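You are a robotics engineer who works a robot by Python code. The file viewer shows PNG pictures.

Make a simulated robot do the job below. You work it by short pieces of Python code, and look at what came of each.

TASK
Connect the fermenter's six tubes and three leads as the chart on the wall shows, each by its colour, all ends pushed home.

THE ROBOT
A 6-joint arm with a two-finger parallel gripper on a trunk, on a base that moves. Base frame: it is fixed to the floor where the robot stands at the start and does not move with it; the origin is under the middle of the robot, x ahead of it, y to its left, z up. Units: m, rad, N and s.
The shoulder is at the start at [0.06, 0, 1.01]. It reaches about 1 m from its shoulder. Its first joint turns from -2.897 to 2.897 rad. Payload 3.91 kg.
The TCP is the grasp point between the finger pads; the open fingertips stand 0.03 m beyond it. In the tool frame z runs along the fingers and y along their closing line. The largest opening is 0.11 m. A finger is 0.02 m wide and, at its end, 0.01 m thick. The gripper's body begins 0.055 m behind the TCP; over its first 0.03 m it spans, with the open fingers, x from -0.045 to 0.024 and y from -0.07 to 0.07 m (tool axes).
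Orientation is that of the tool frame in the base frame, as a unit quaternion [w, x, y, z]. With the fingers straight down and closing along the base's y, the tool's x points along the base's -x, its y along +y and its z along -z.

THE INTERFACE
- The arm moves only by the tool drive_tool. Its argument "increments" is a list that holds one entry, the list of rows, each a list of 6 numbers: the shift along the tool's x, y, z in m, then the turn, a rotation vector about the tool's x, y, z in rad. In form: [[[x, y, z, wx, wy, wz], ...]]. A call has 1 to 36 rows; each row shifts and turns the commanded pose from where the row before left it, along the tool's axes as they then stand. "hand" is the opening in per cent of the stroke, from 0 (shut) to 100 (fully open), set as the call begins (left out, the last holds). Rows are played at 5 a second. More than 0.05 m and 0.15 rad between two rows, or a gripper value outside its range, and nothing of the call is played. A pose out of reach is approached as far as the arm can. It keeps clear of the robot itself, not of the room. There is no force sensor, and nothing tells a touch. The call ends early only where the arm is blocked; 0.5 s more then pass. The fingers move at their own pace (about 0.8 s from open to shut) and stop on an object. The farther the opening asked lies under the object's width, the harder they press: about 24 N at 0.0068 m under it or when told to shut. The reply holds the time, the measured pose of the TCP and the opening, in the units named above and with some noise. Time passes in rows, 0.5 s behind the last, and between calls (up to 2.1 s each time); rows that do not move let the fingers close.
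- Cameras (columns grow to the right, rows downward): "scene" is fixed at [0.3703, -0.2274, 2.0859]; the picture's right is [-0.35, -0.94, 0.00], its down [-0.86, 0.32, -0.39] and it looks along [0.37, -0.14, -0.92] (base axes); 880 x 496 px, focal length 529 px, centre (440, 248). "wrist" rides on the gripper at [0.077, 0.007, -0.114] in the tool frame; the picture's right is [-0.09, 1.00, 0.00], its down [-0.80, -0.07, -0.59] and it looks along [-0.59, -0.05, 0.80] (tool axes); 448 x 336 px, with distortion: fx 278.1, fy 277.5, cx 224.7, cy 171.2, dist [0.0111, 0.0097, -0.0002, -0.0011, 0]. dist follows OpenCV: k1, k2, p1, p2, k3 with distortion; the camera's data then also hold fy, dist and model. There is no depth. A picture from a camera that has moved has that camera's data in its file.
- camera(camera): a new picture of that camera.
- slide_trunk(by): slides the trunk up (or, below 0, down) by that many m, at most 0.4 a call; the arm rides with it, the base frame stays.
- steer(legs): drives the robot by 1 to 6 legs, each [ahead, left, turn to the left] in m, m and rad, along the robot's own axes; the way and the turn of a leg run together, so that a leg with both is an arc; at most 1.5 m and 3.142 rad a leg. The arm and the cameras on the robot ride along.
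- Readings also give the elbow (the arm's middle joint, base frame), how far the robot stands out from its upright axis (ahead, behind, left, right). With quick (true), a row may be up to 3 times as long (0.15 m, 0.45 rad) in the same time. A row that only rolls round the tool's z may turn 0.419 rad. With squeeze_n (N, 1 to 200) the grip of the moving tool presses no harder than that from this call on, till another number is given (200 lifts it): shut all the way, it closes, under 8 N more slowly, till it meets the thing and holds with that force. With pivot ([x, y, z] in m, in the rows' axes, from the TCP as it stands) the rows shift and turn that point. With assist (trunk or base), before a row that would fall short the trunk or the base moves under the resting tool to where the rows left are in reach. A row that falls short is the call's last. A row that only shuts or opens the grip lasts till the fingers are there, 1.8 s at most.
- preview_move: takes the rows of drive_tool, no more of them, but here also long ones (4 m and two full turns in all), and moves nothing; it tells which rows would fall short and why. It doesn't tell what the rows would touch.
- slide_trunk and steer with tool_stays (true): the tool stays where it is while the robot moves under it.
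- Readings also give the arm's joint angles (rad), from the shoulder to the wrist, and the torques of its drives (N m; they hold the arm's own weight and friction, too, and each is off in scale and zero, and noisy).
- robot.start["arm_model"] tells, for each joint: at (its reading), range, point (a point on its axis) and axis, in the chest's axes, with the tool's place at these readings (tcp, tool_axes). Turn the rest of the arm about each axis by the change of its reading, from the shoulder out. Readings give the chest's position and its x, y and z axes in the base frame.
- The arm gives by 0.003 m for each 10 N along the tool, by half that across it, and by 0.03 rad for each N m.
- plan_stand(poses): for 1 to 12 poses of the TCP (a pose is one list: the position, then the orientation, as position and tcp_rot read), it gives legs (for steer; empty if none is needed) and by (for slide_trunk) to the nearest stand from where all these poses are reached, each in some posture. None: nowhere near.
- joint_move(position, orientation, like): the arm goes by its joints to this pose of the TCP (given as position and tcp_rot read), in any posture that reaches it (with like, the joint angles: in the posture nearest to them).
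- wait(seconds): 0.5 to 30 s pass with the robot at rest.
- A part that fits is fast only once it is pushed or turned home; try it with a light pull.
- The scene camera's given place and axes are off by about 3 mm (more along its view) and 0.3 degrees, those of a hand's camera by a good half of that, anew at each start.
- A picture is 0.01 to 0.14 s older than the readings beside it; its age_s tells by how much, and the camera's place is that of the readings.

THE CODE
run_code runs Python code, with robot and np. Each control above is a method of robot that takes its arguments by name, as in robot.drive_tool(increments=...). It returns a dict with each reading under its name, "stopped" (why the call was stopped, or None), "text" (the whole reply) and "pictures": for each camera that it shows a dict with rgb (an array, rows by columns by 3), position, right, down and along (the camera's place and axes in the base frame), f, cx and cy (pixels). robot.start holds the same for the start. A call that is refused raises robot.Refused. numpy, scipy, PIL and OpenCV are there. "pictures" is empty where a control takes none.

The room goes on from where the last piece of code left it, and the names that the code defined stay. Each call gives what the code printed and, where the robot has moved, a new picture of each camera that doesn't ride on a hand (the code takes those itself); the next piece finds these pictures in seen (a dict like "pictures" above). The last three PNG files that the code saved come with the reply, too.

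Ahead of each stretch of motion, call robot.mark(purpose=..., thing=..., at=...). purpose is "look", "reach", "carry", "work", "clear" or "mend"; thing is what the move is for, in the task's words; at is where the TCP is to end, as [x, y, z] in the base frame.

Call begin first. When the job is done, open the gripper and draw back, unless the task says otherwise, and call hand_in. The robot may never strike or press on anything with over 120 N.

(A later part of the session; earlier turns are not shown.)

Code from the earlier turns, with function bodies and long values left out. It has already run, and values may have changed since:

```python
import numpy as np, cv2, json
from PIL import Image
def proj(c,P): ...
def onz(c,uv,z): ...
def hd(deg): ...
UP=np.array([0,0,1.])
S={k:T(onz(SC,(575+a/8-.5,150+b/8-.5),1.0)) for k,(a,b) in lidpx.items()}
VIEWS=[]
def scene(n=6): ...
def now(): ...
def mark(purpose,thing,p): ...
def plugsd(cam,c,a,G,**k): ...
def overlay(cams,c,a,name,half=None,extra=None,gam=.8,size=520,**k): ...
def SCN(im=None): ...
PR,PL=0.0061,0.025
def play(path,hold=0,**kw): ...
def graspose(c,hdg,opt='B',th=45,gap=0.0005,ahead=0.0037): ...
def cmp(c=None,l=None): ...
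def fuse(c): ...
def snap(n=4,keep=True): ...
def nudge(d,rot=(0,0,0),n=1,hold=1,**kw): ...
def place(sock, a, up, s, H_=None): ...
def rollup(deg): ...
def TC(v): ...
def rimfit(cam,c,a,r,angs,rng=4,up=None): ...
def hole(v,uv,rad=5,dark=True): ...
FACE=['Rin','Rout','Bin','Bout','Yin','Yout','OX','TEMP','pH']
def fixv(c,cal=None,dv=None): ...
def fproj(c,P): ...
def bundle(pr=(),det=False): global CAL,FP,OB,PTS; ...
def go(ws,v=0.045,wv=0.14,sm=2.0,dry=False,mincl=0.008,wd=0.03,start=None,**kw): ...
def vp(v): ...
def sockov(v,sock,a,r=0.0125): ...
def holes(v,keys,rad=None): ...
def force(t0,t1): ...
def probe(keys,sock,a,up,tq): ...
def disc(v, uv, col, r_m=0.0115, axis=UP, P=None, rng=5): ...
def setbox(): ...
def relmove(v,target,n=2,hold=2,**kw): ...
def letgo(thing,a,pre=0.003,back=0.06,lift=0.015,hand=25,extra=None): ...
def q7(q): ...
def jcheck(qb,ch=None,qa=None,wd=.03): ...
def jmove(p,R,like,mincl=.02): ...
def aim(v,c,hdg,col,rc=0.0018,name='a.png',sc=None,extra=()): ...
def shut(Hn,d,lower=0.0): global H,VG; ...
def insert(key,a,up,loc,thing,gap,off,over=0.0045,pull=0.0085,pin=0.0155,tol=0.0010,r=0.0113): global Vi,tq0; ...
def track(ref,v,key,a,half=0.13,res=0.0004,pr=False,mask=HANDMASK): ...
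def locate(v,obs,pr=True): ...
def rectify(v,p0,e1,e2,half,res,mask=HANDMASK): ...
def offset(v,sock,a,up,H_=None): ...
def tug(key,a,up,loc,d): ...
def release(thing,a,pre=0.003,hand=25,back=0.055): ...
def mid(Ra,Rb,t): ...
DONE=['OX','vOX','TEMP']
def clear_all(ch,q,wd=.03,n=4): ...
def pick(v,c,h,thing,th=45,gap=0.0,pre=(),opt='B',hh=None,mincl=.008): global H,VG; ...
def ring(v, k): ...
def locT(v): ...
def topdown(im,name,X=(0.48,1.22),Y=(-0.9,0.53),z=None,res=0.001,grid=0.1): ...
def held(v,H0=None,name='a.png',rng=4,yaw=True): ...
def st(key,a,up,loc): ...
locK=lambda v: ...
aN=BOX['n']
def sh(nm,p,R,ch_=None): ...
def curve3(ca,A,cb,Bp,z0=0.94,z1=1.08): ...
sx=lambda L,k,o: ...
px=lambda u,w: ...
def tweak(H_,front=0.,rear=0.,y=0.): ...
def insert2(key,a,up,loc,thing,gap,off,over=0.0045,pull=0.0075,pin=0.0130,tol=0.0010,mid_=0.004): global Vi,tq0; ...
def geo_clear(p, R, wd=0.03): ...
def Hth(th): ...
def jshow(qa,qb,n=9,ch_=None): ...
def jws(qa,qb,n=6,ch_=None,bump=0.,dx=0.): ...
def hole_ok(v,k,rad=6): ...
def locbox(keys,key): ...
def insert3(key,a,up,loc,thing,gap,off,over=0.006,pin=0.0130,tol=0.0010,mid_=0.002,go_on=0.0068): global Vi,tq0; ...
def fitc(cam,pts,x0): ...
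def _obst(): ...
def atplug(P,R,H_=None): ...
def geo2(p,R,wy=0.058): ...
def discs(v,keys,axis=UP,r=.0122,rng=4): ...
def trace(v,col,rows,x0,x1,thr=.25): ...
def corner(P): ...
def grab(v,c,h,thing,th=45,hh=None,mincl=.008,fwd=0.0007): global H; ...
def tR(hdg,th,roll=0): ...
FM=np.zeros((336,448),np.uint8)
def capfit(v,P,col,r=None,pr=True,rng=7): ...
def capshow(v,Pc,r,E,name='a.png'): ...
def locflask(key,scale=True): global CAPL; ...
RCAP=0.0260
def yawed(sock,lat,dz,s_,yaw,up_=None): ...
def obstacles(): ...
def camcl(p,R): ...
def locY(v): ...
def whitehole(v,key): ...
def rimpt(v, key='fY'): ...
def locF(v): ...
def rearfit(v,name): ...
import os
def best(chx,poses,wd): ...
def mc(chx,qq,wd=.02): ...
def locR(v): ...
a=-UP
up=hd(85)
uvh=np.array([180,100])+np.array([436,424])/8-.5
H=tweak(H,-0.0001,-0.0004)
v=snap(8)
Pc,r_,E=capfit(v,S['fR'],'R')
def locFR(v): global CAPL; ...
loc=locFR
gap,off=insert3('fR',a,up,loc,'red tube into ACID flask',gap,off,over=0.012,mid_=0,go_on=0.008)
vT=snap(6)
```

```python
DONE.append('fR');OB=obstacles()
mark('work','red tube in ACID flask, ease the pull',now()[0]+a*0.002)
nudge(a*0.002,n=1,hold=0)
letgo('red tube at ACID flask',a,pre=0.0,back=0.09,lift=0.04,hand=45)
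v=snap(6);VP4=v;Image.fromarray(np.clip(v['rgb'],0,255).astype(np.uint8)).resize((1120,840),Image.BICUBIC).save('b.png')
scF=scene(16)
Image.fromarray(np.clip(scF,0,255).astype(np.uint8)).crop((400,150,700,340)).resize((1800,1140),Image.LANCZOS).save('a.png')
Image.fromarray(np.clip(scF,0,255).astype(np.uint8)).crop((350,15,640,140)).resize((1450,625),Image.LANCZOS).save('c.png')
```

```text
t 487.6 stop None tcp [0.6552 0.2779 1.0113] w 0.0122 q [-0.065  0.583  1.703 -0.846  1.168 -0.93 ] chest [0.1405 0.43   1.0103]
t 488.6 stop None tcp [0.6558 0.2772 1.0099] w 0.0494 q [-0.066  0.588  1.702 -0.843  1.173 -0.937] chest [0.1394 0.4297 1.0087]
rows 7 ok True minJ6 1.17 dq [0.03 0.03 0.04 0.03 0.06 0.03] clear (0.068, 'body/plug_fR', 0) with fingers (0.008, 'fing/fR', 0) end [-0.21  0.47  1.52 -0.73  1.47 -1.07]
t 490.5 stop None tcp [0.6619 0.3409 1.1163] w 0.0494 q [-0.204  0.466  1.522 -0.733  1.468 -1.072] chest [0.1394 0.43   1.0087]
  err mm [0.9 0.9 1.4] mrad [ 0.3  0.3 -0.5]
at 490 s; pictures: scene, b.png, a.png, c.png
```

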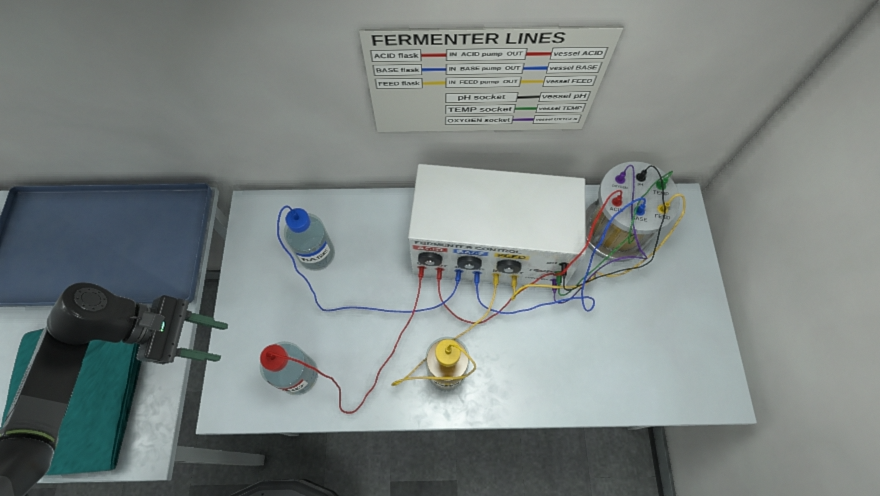

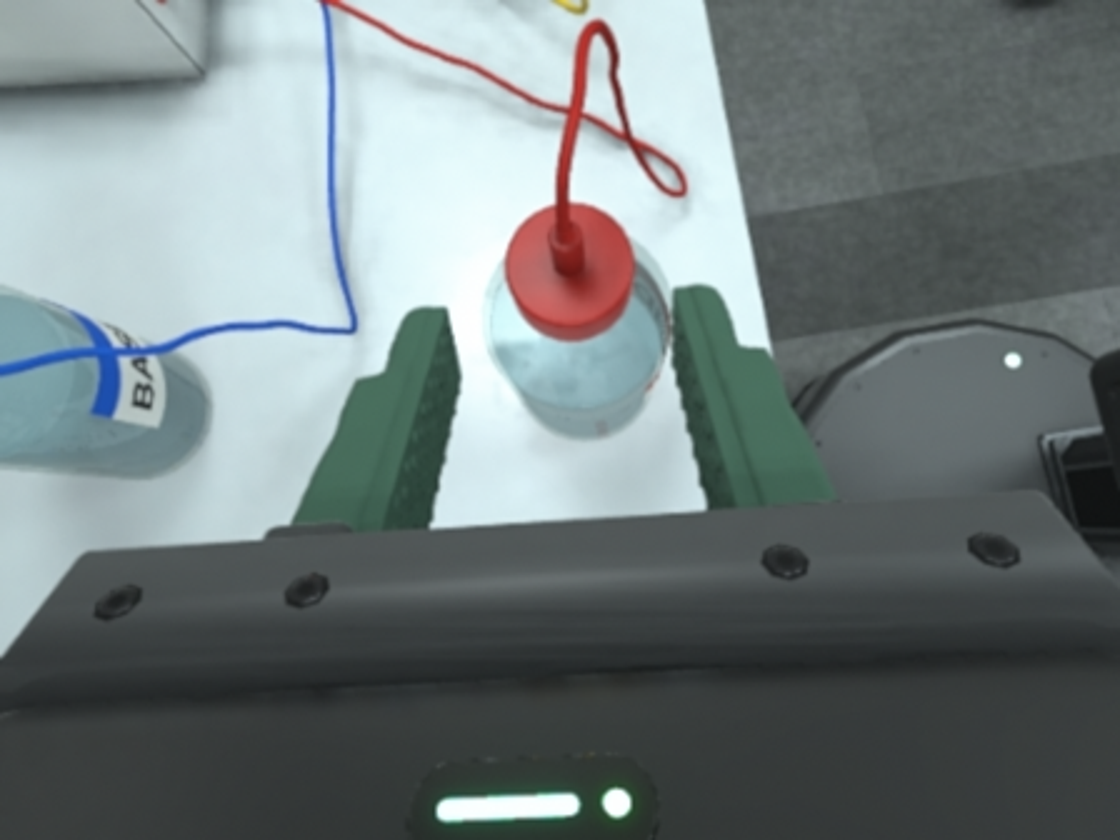

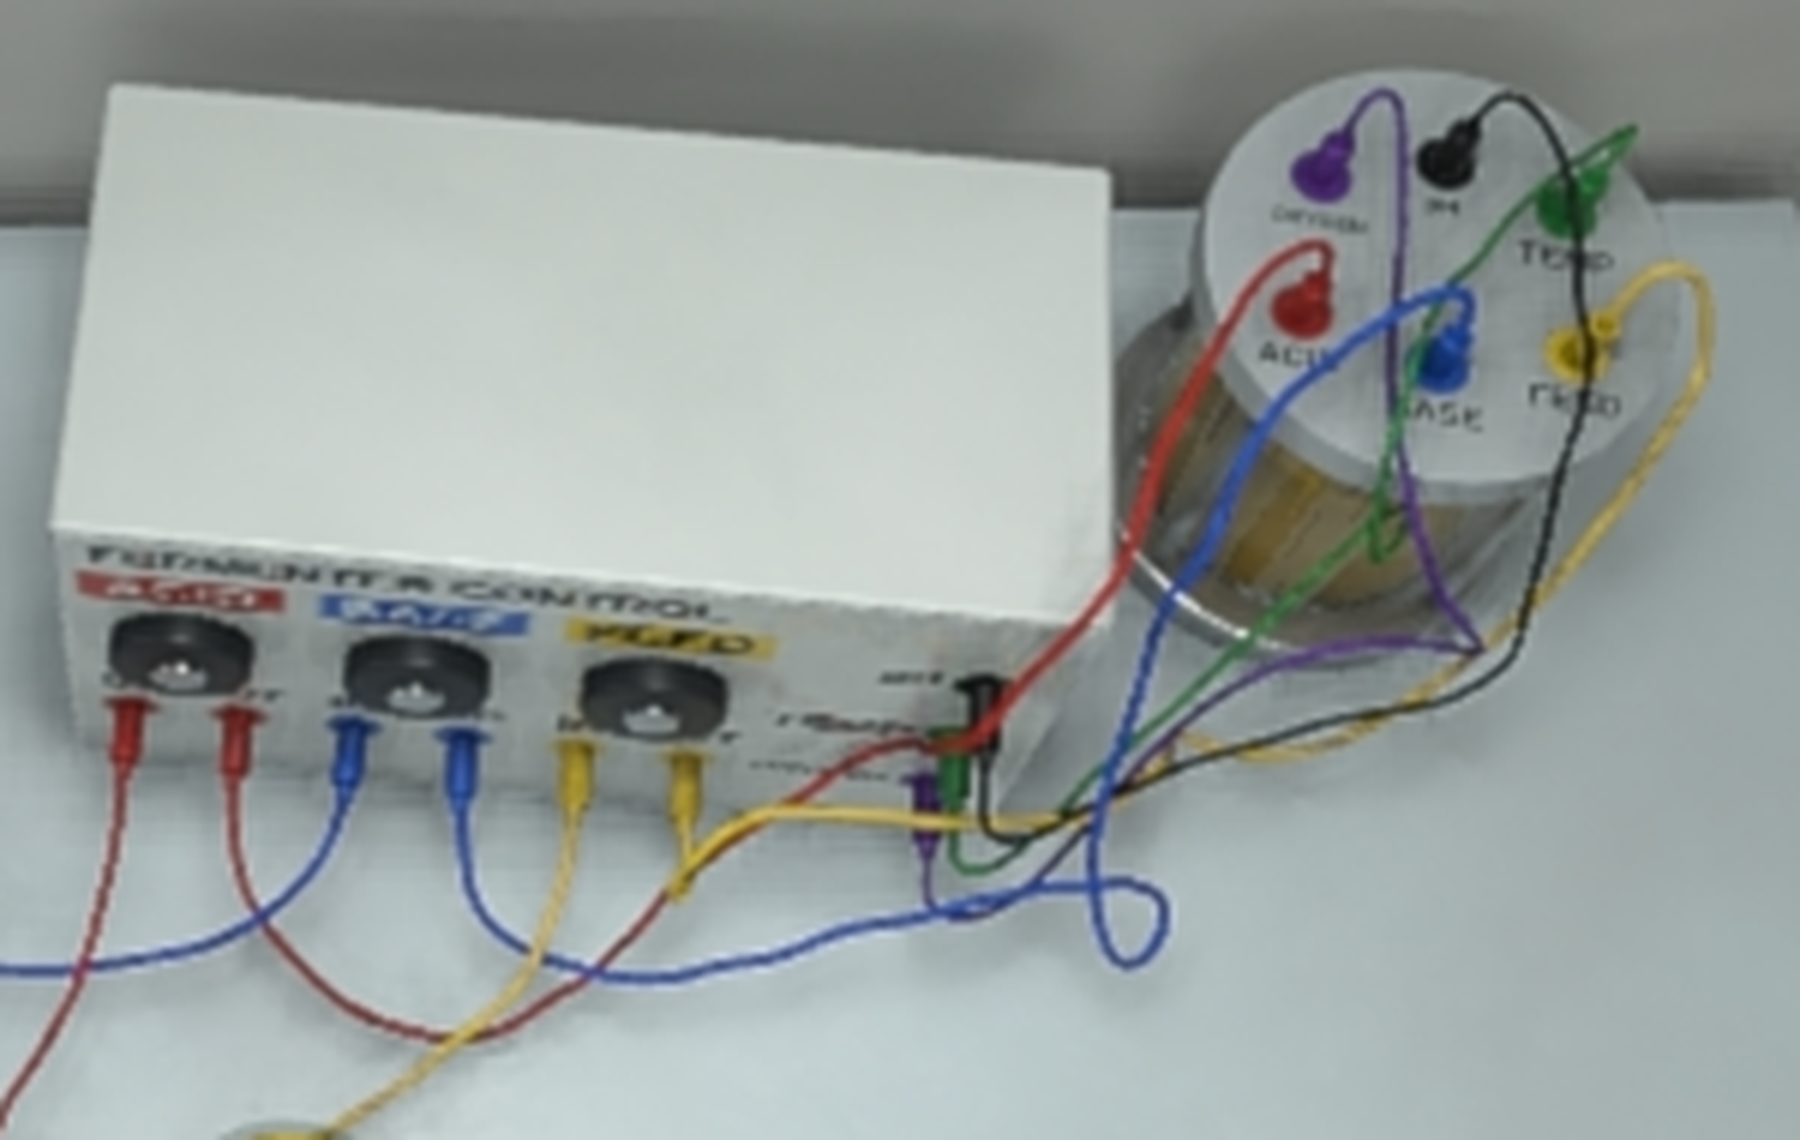

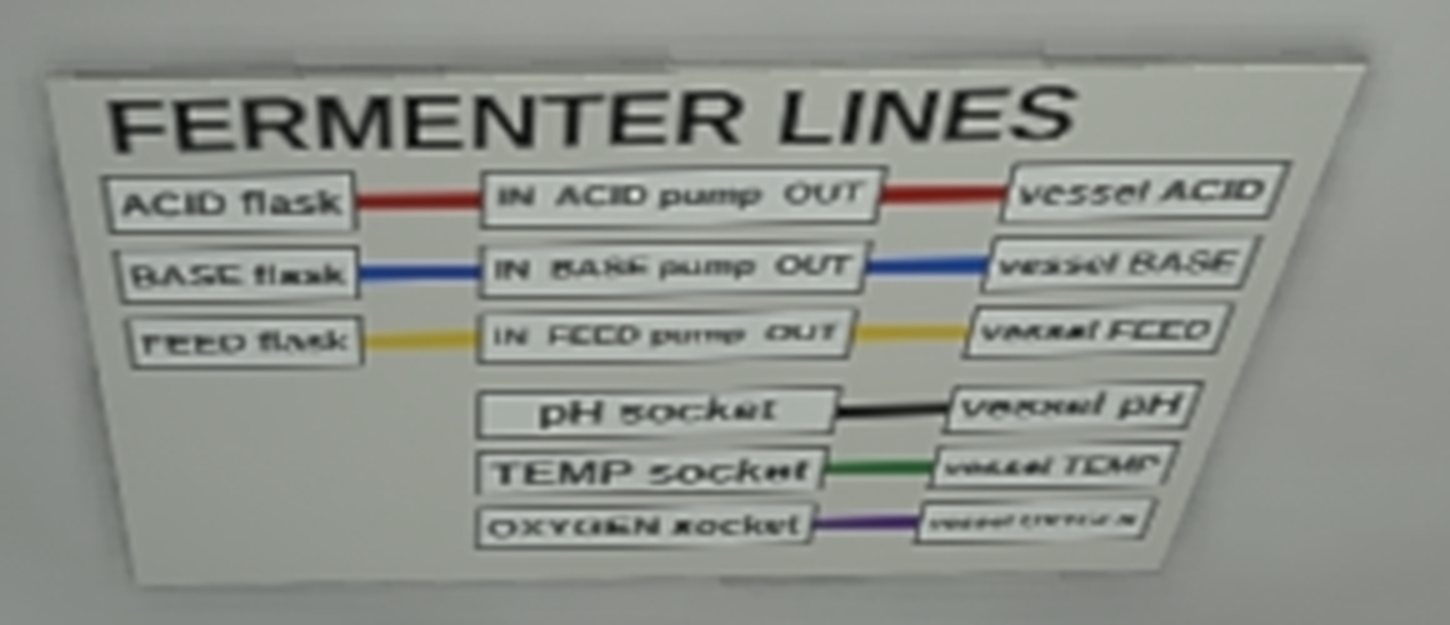

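```python
SS=SCN(scF);keys=['Rin','Rout','Bin','Bout','Yin','Yout','pH','TEMP','OX','vOX','vpH','vTEMP','vR','vB','vY','fR','fB','fY']
tiles=[]
for k in keys:
    ax=aN if k in FACE else -UP
    overlay([SS],S[k]-ax*PL/2,ax,'t.png',half=13,size=300,gam=.7);t_=np.array(Image.open('t.png'));cv2.putText(t_,k,(4,20),0,.7,(255,0,255),2);tiles.append(t_)
os.remove('t.png')
Image.fromarray(np.concatenate([np.concatenate(tiles[i:i+6],1) for i in (0,6,12)],0)).save('a.png')
print(len(VIEWS),VIEWS[-1].keys())
for k in ['Yout','pH','TEMP','OX','vOX','vpH','vTEMP','vR','vB','vY','fB']:
    ax=aN if k in FACE else -UP;out=[]
    for i,vv in enumerate(VIEWS):
        try:
            cam=fixv(vv);P=S[k]-ax*PL/2;d=P-(cam['position'] if 'position' in cam else cam['p']);uv=proj(cam,P)
        except Exception as e: continue
        if d@vv['R'][:,2]>0 and 15<uv[0]<433 and 15<uv[1]<195 and not FM[int(uv[1]),int(uv[0])] and np.linalg.norm(d)<.5: out.append((i,round(float(np.linalg.norm(d)),2),int(np.degrees(np.arccos(d@ax/np.linalg.norm(d))))))
    print(k,out[-8:])
```

```text
220 dict_keys(['position', 'right', 'down', 'along', 'f', 'cx', 'cy', 'fy', 'dist', 'model', 'age_s', 'rgb', 'R', 'p', 'last', 'id', 'raw'])
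Yout [(149, 0.32, 44), (156, 0.21, 25), (181, 0.18, 21), (182, 0.18, 21), (183, 0.17, 22), (184, 0.16, 23), (185, 0.16, 23), (186, 0.23, 24)]
pH [(48, 0.29, 81), (59, 0.24, 22)]
TEMP [(59, 0.27, 32), (60, 0.2, 30), (61, 0.2, 30), (62, 0.2, 30), (63, 0.19, 32), (64, 0.19, 33), (65, 0.18, 32), (149, 0.3, 38)]
OX [(42, 0.19, 34), (43, 0.19, 33), (44, 0.19, 33), (48, 0.39, 83), (105, 0.22, 29), (111, 0.24, 31), (149, 0.33, 45), (186, 0.26, 37)]
vOX [(128, 0.2, 35), (129, 0.2, 37), (130, 0.2, 38), (131, 0.2, 39), (132, 0.19, 37), (133, 0.29, 35), (136, 0.29, 35), (140, 0.25, 37)]
vpH [(91, 0.23, 40), (92, 0.22, 38), (93, 0.22, 38), (94, 0.21, 39), (127, 0.24, 36), (128, 0.22, 40), (133, 0.31, 38), (140, 0.24, 35)]
vTEMP [(127, 0.25, 39), (128, 0.23, 43), (133, 0.31, 39), (140, 0.23, 32), (141, 0.21, 36), (142, 0.2, 38), (143, 0.2, 40), (144, 0.2, 38)]
vR [(134, 0.17, 29), (135, 0.17, 26), (136, 0.26, 24), (140, 0.22, 28), (141, 0.2, 31), (142, 0.19, 33), (143, 0.18, 35), (144, 0.18, 33)]
vB [(128, 0.18, 21), (129, 0.17, 22), (130, 0.17, 24), (131, 0.17, 24), (132, 0.17, 22), (133, 0.26, 23), (135, 0.17, 25), (136, 0.25, 21)]
vY [(134, 0.18, 30), (135, 0.19, 38), (136, 0.27, 29), (140, 0.21, 17), (141, 0.18, 20), (142, 0.17, 22), (143, 0.17, 23), (144, 0.17, 21)]
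fB [(166, 0.23, 19)]
at 490 s; pictures: a.png
```

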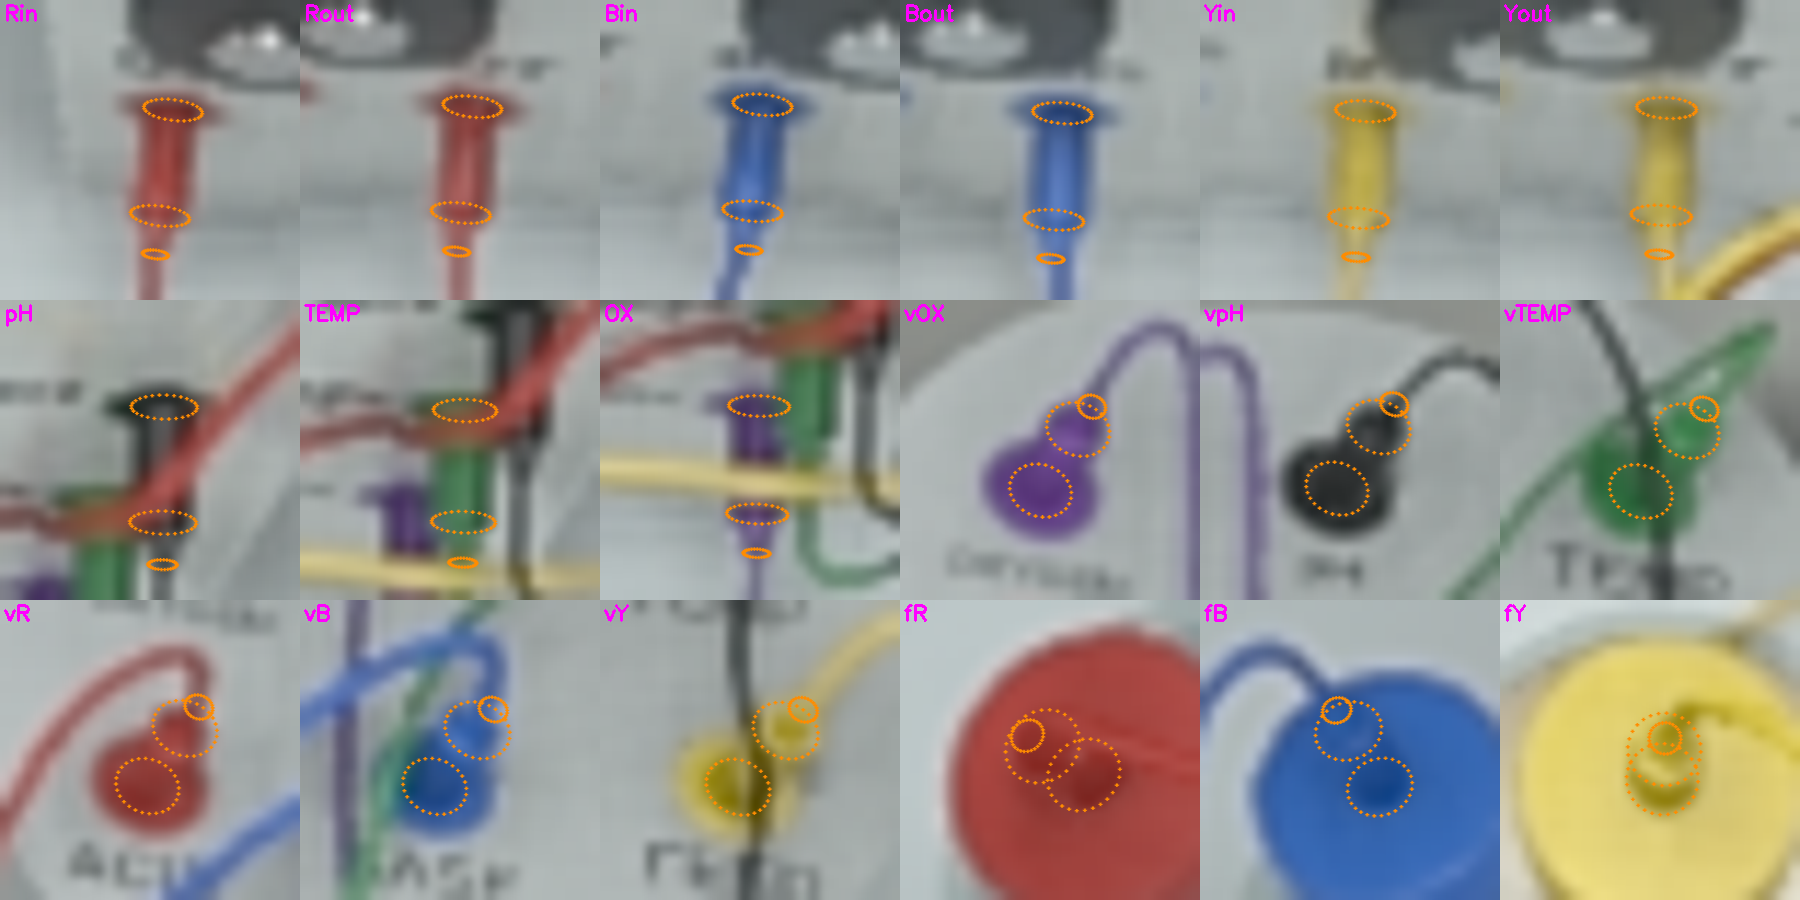

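```python
tiles=[]
for k,i in [('vOX',140),('vpH',140),('vTEMP',140),('vR',140),('vY',140),('vOX',133),('vpH',133),('TEMP',149),('OX',186),('Yout',149)]:
    ax=aN if k in FACE else -UP
    overlay([fixv(VIEWS[i])],S[k]-ax*PL/2,ax,'t.png',half=26,size=360,gam=.6);t_=np.array(Image.open('t.png'));cv2.putText(t_,'%s %d'%(k,i),(4,20),0,.7,(255,0,255),2);tiles.append(t_)
os.remove('t.png')
Image.fromarray(np.concatenate([np.concatenate(tiles[i:i+5],1) for i in (0,5)],0)).save('a.png')
s0=robot.start['pictures']['scene']['rgb'].astype(np.float32);g=np.median(scF)/np.median(s0)
Image.fromarray(np.clip((s0*g+scF)/2,0,255).astype(np.uint8)).resize((1760,992),Image.BICUBIC).save('b.png')
```

```text
at 490 s; pictures: a.png, b.png
```

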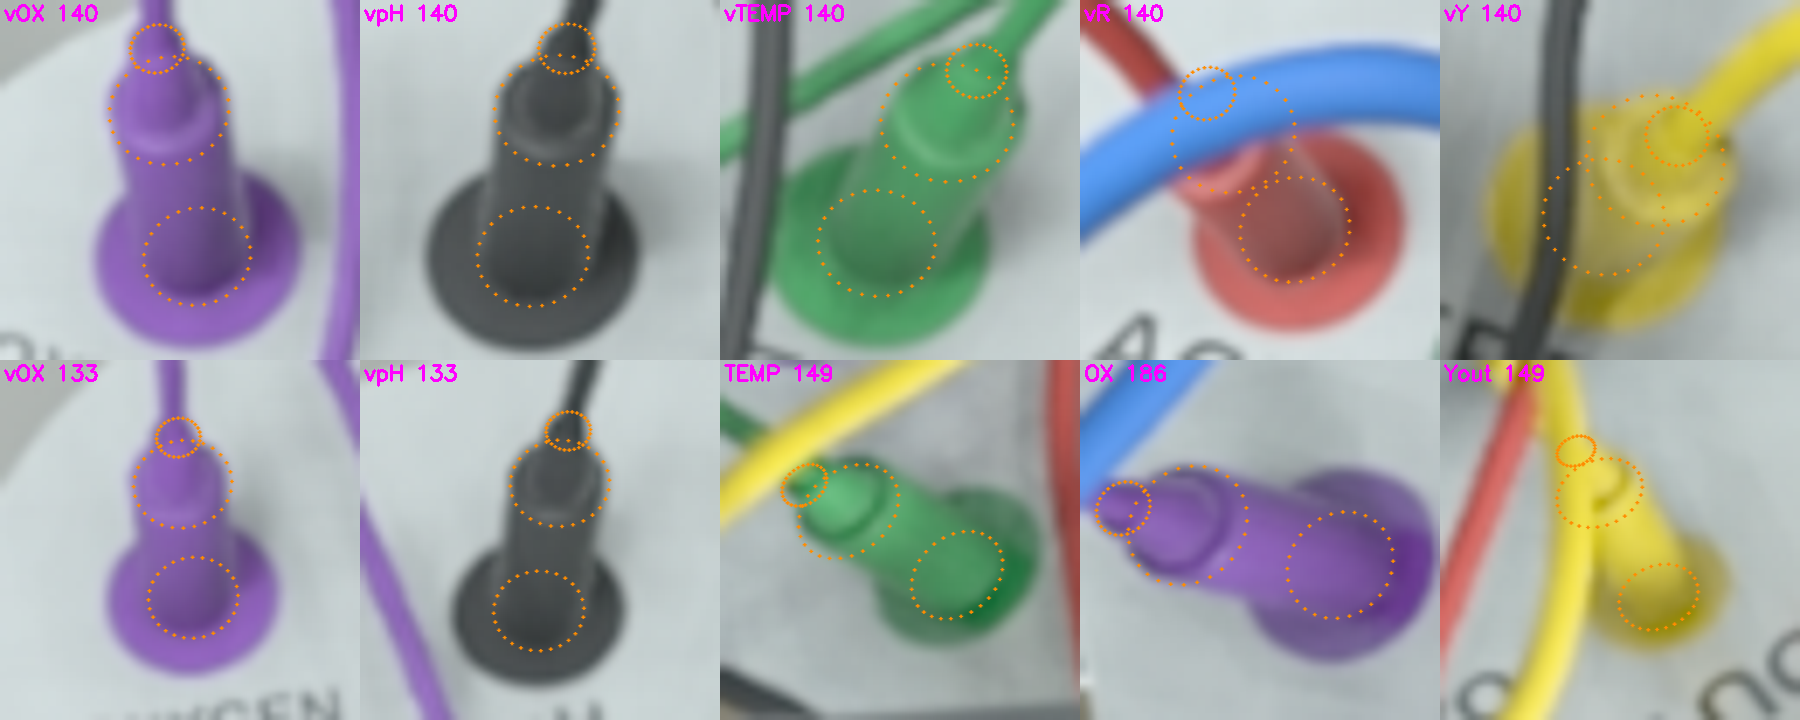

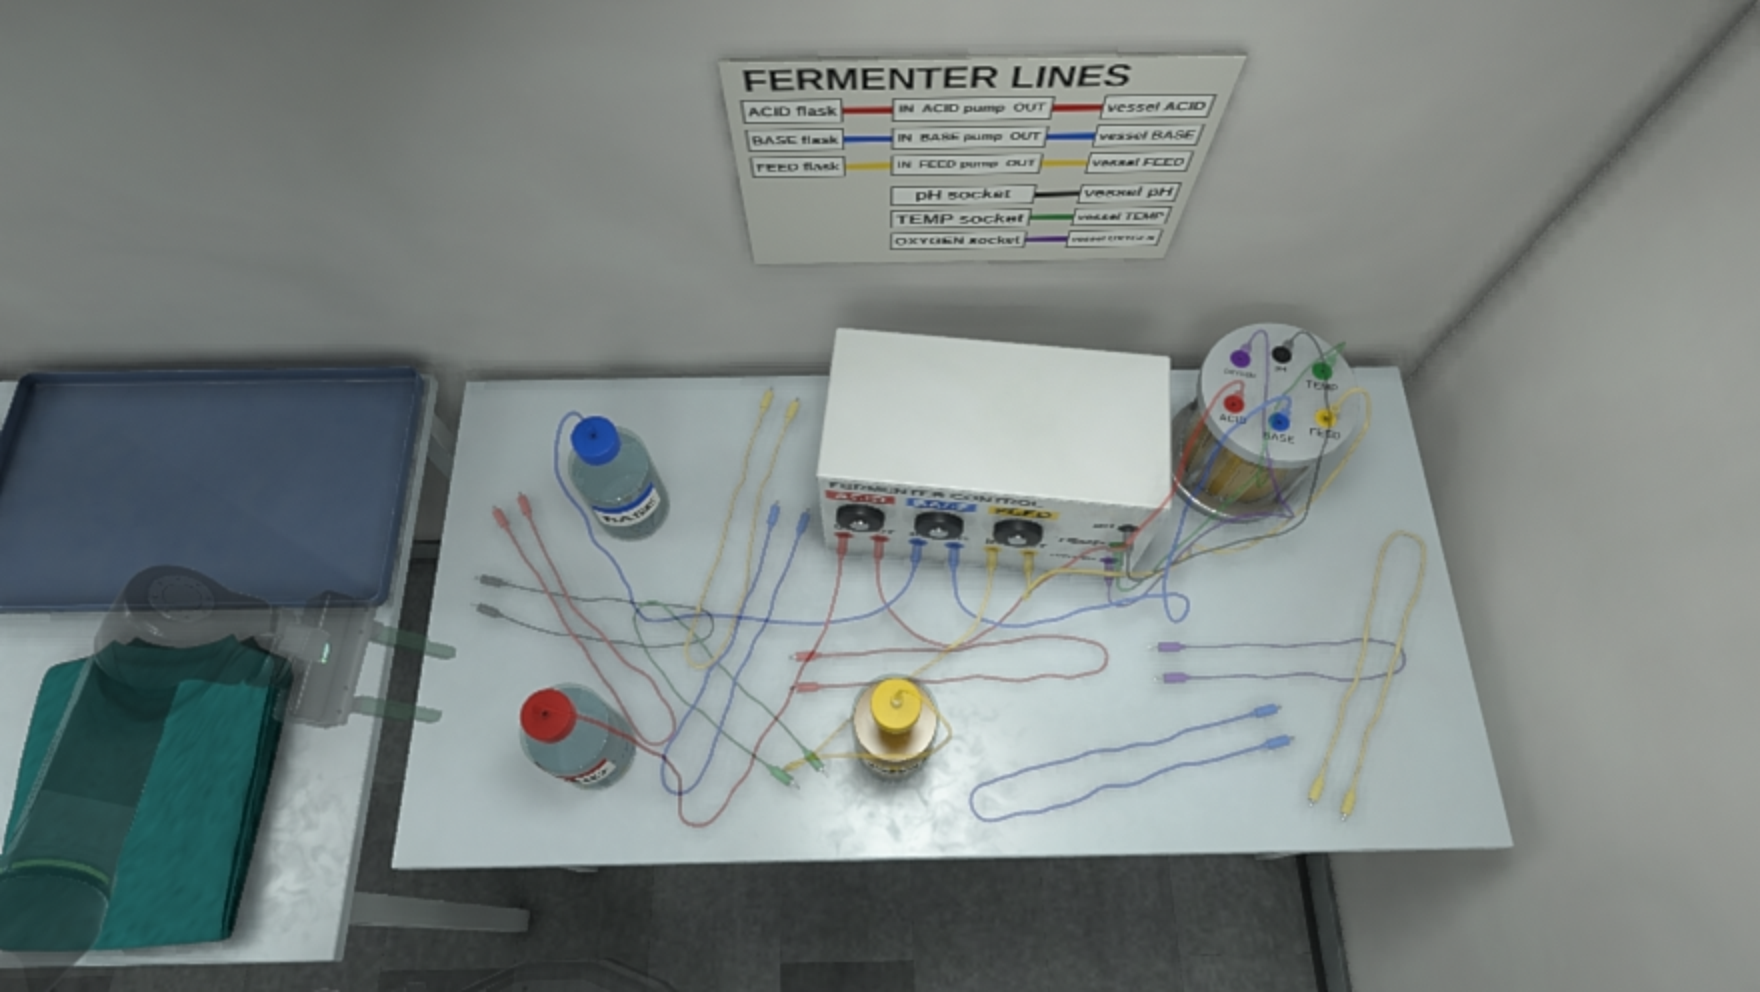

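Request:
hand_in()

```text
Handed in.
```

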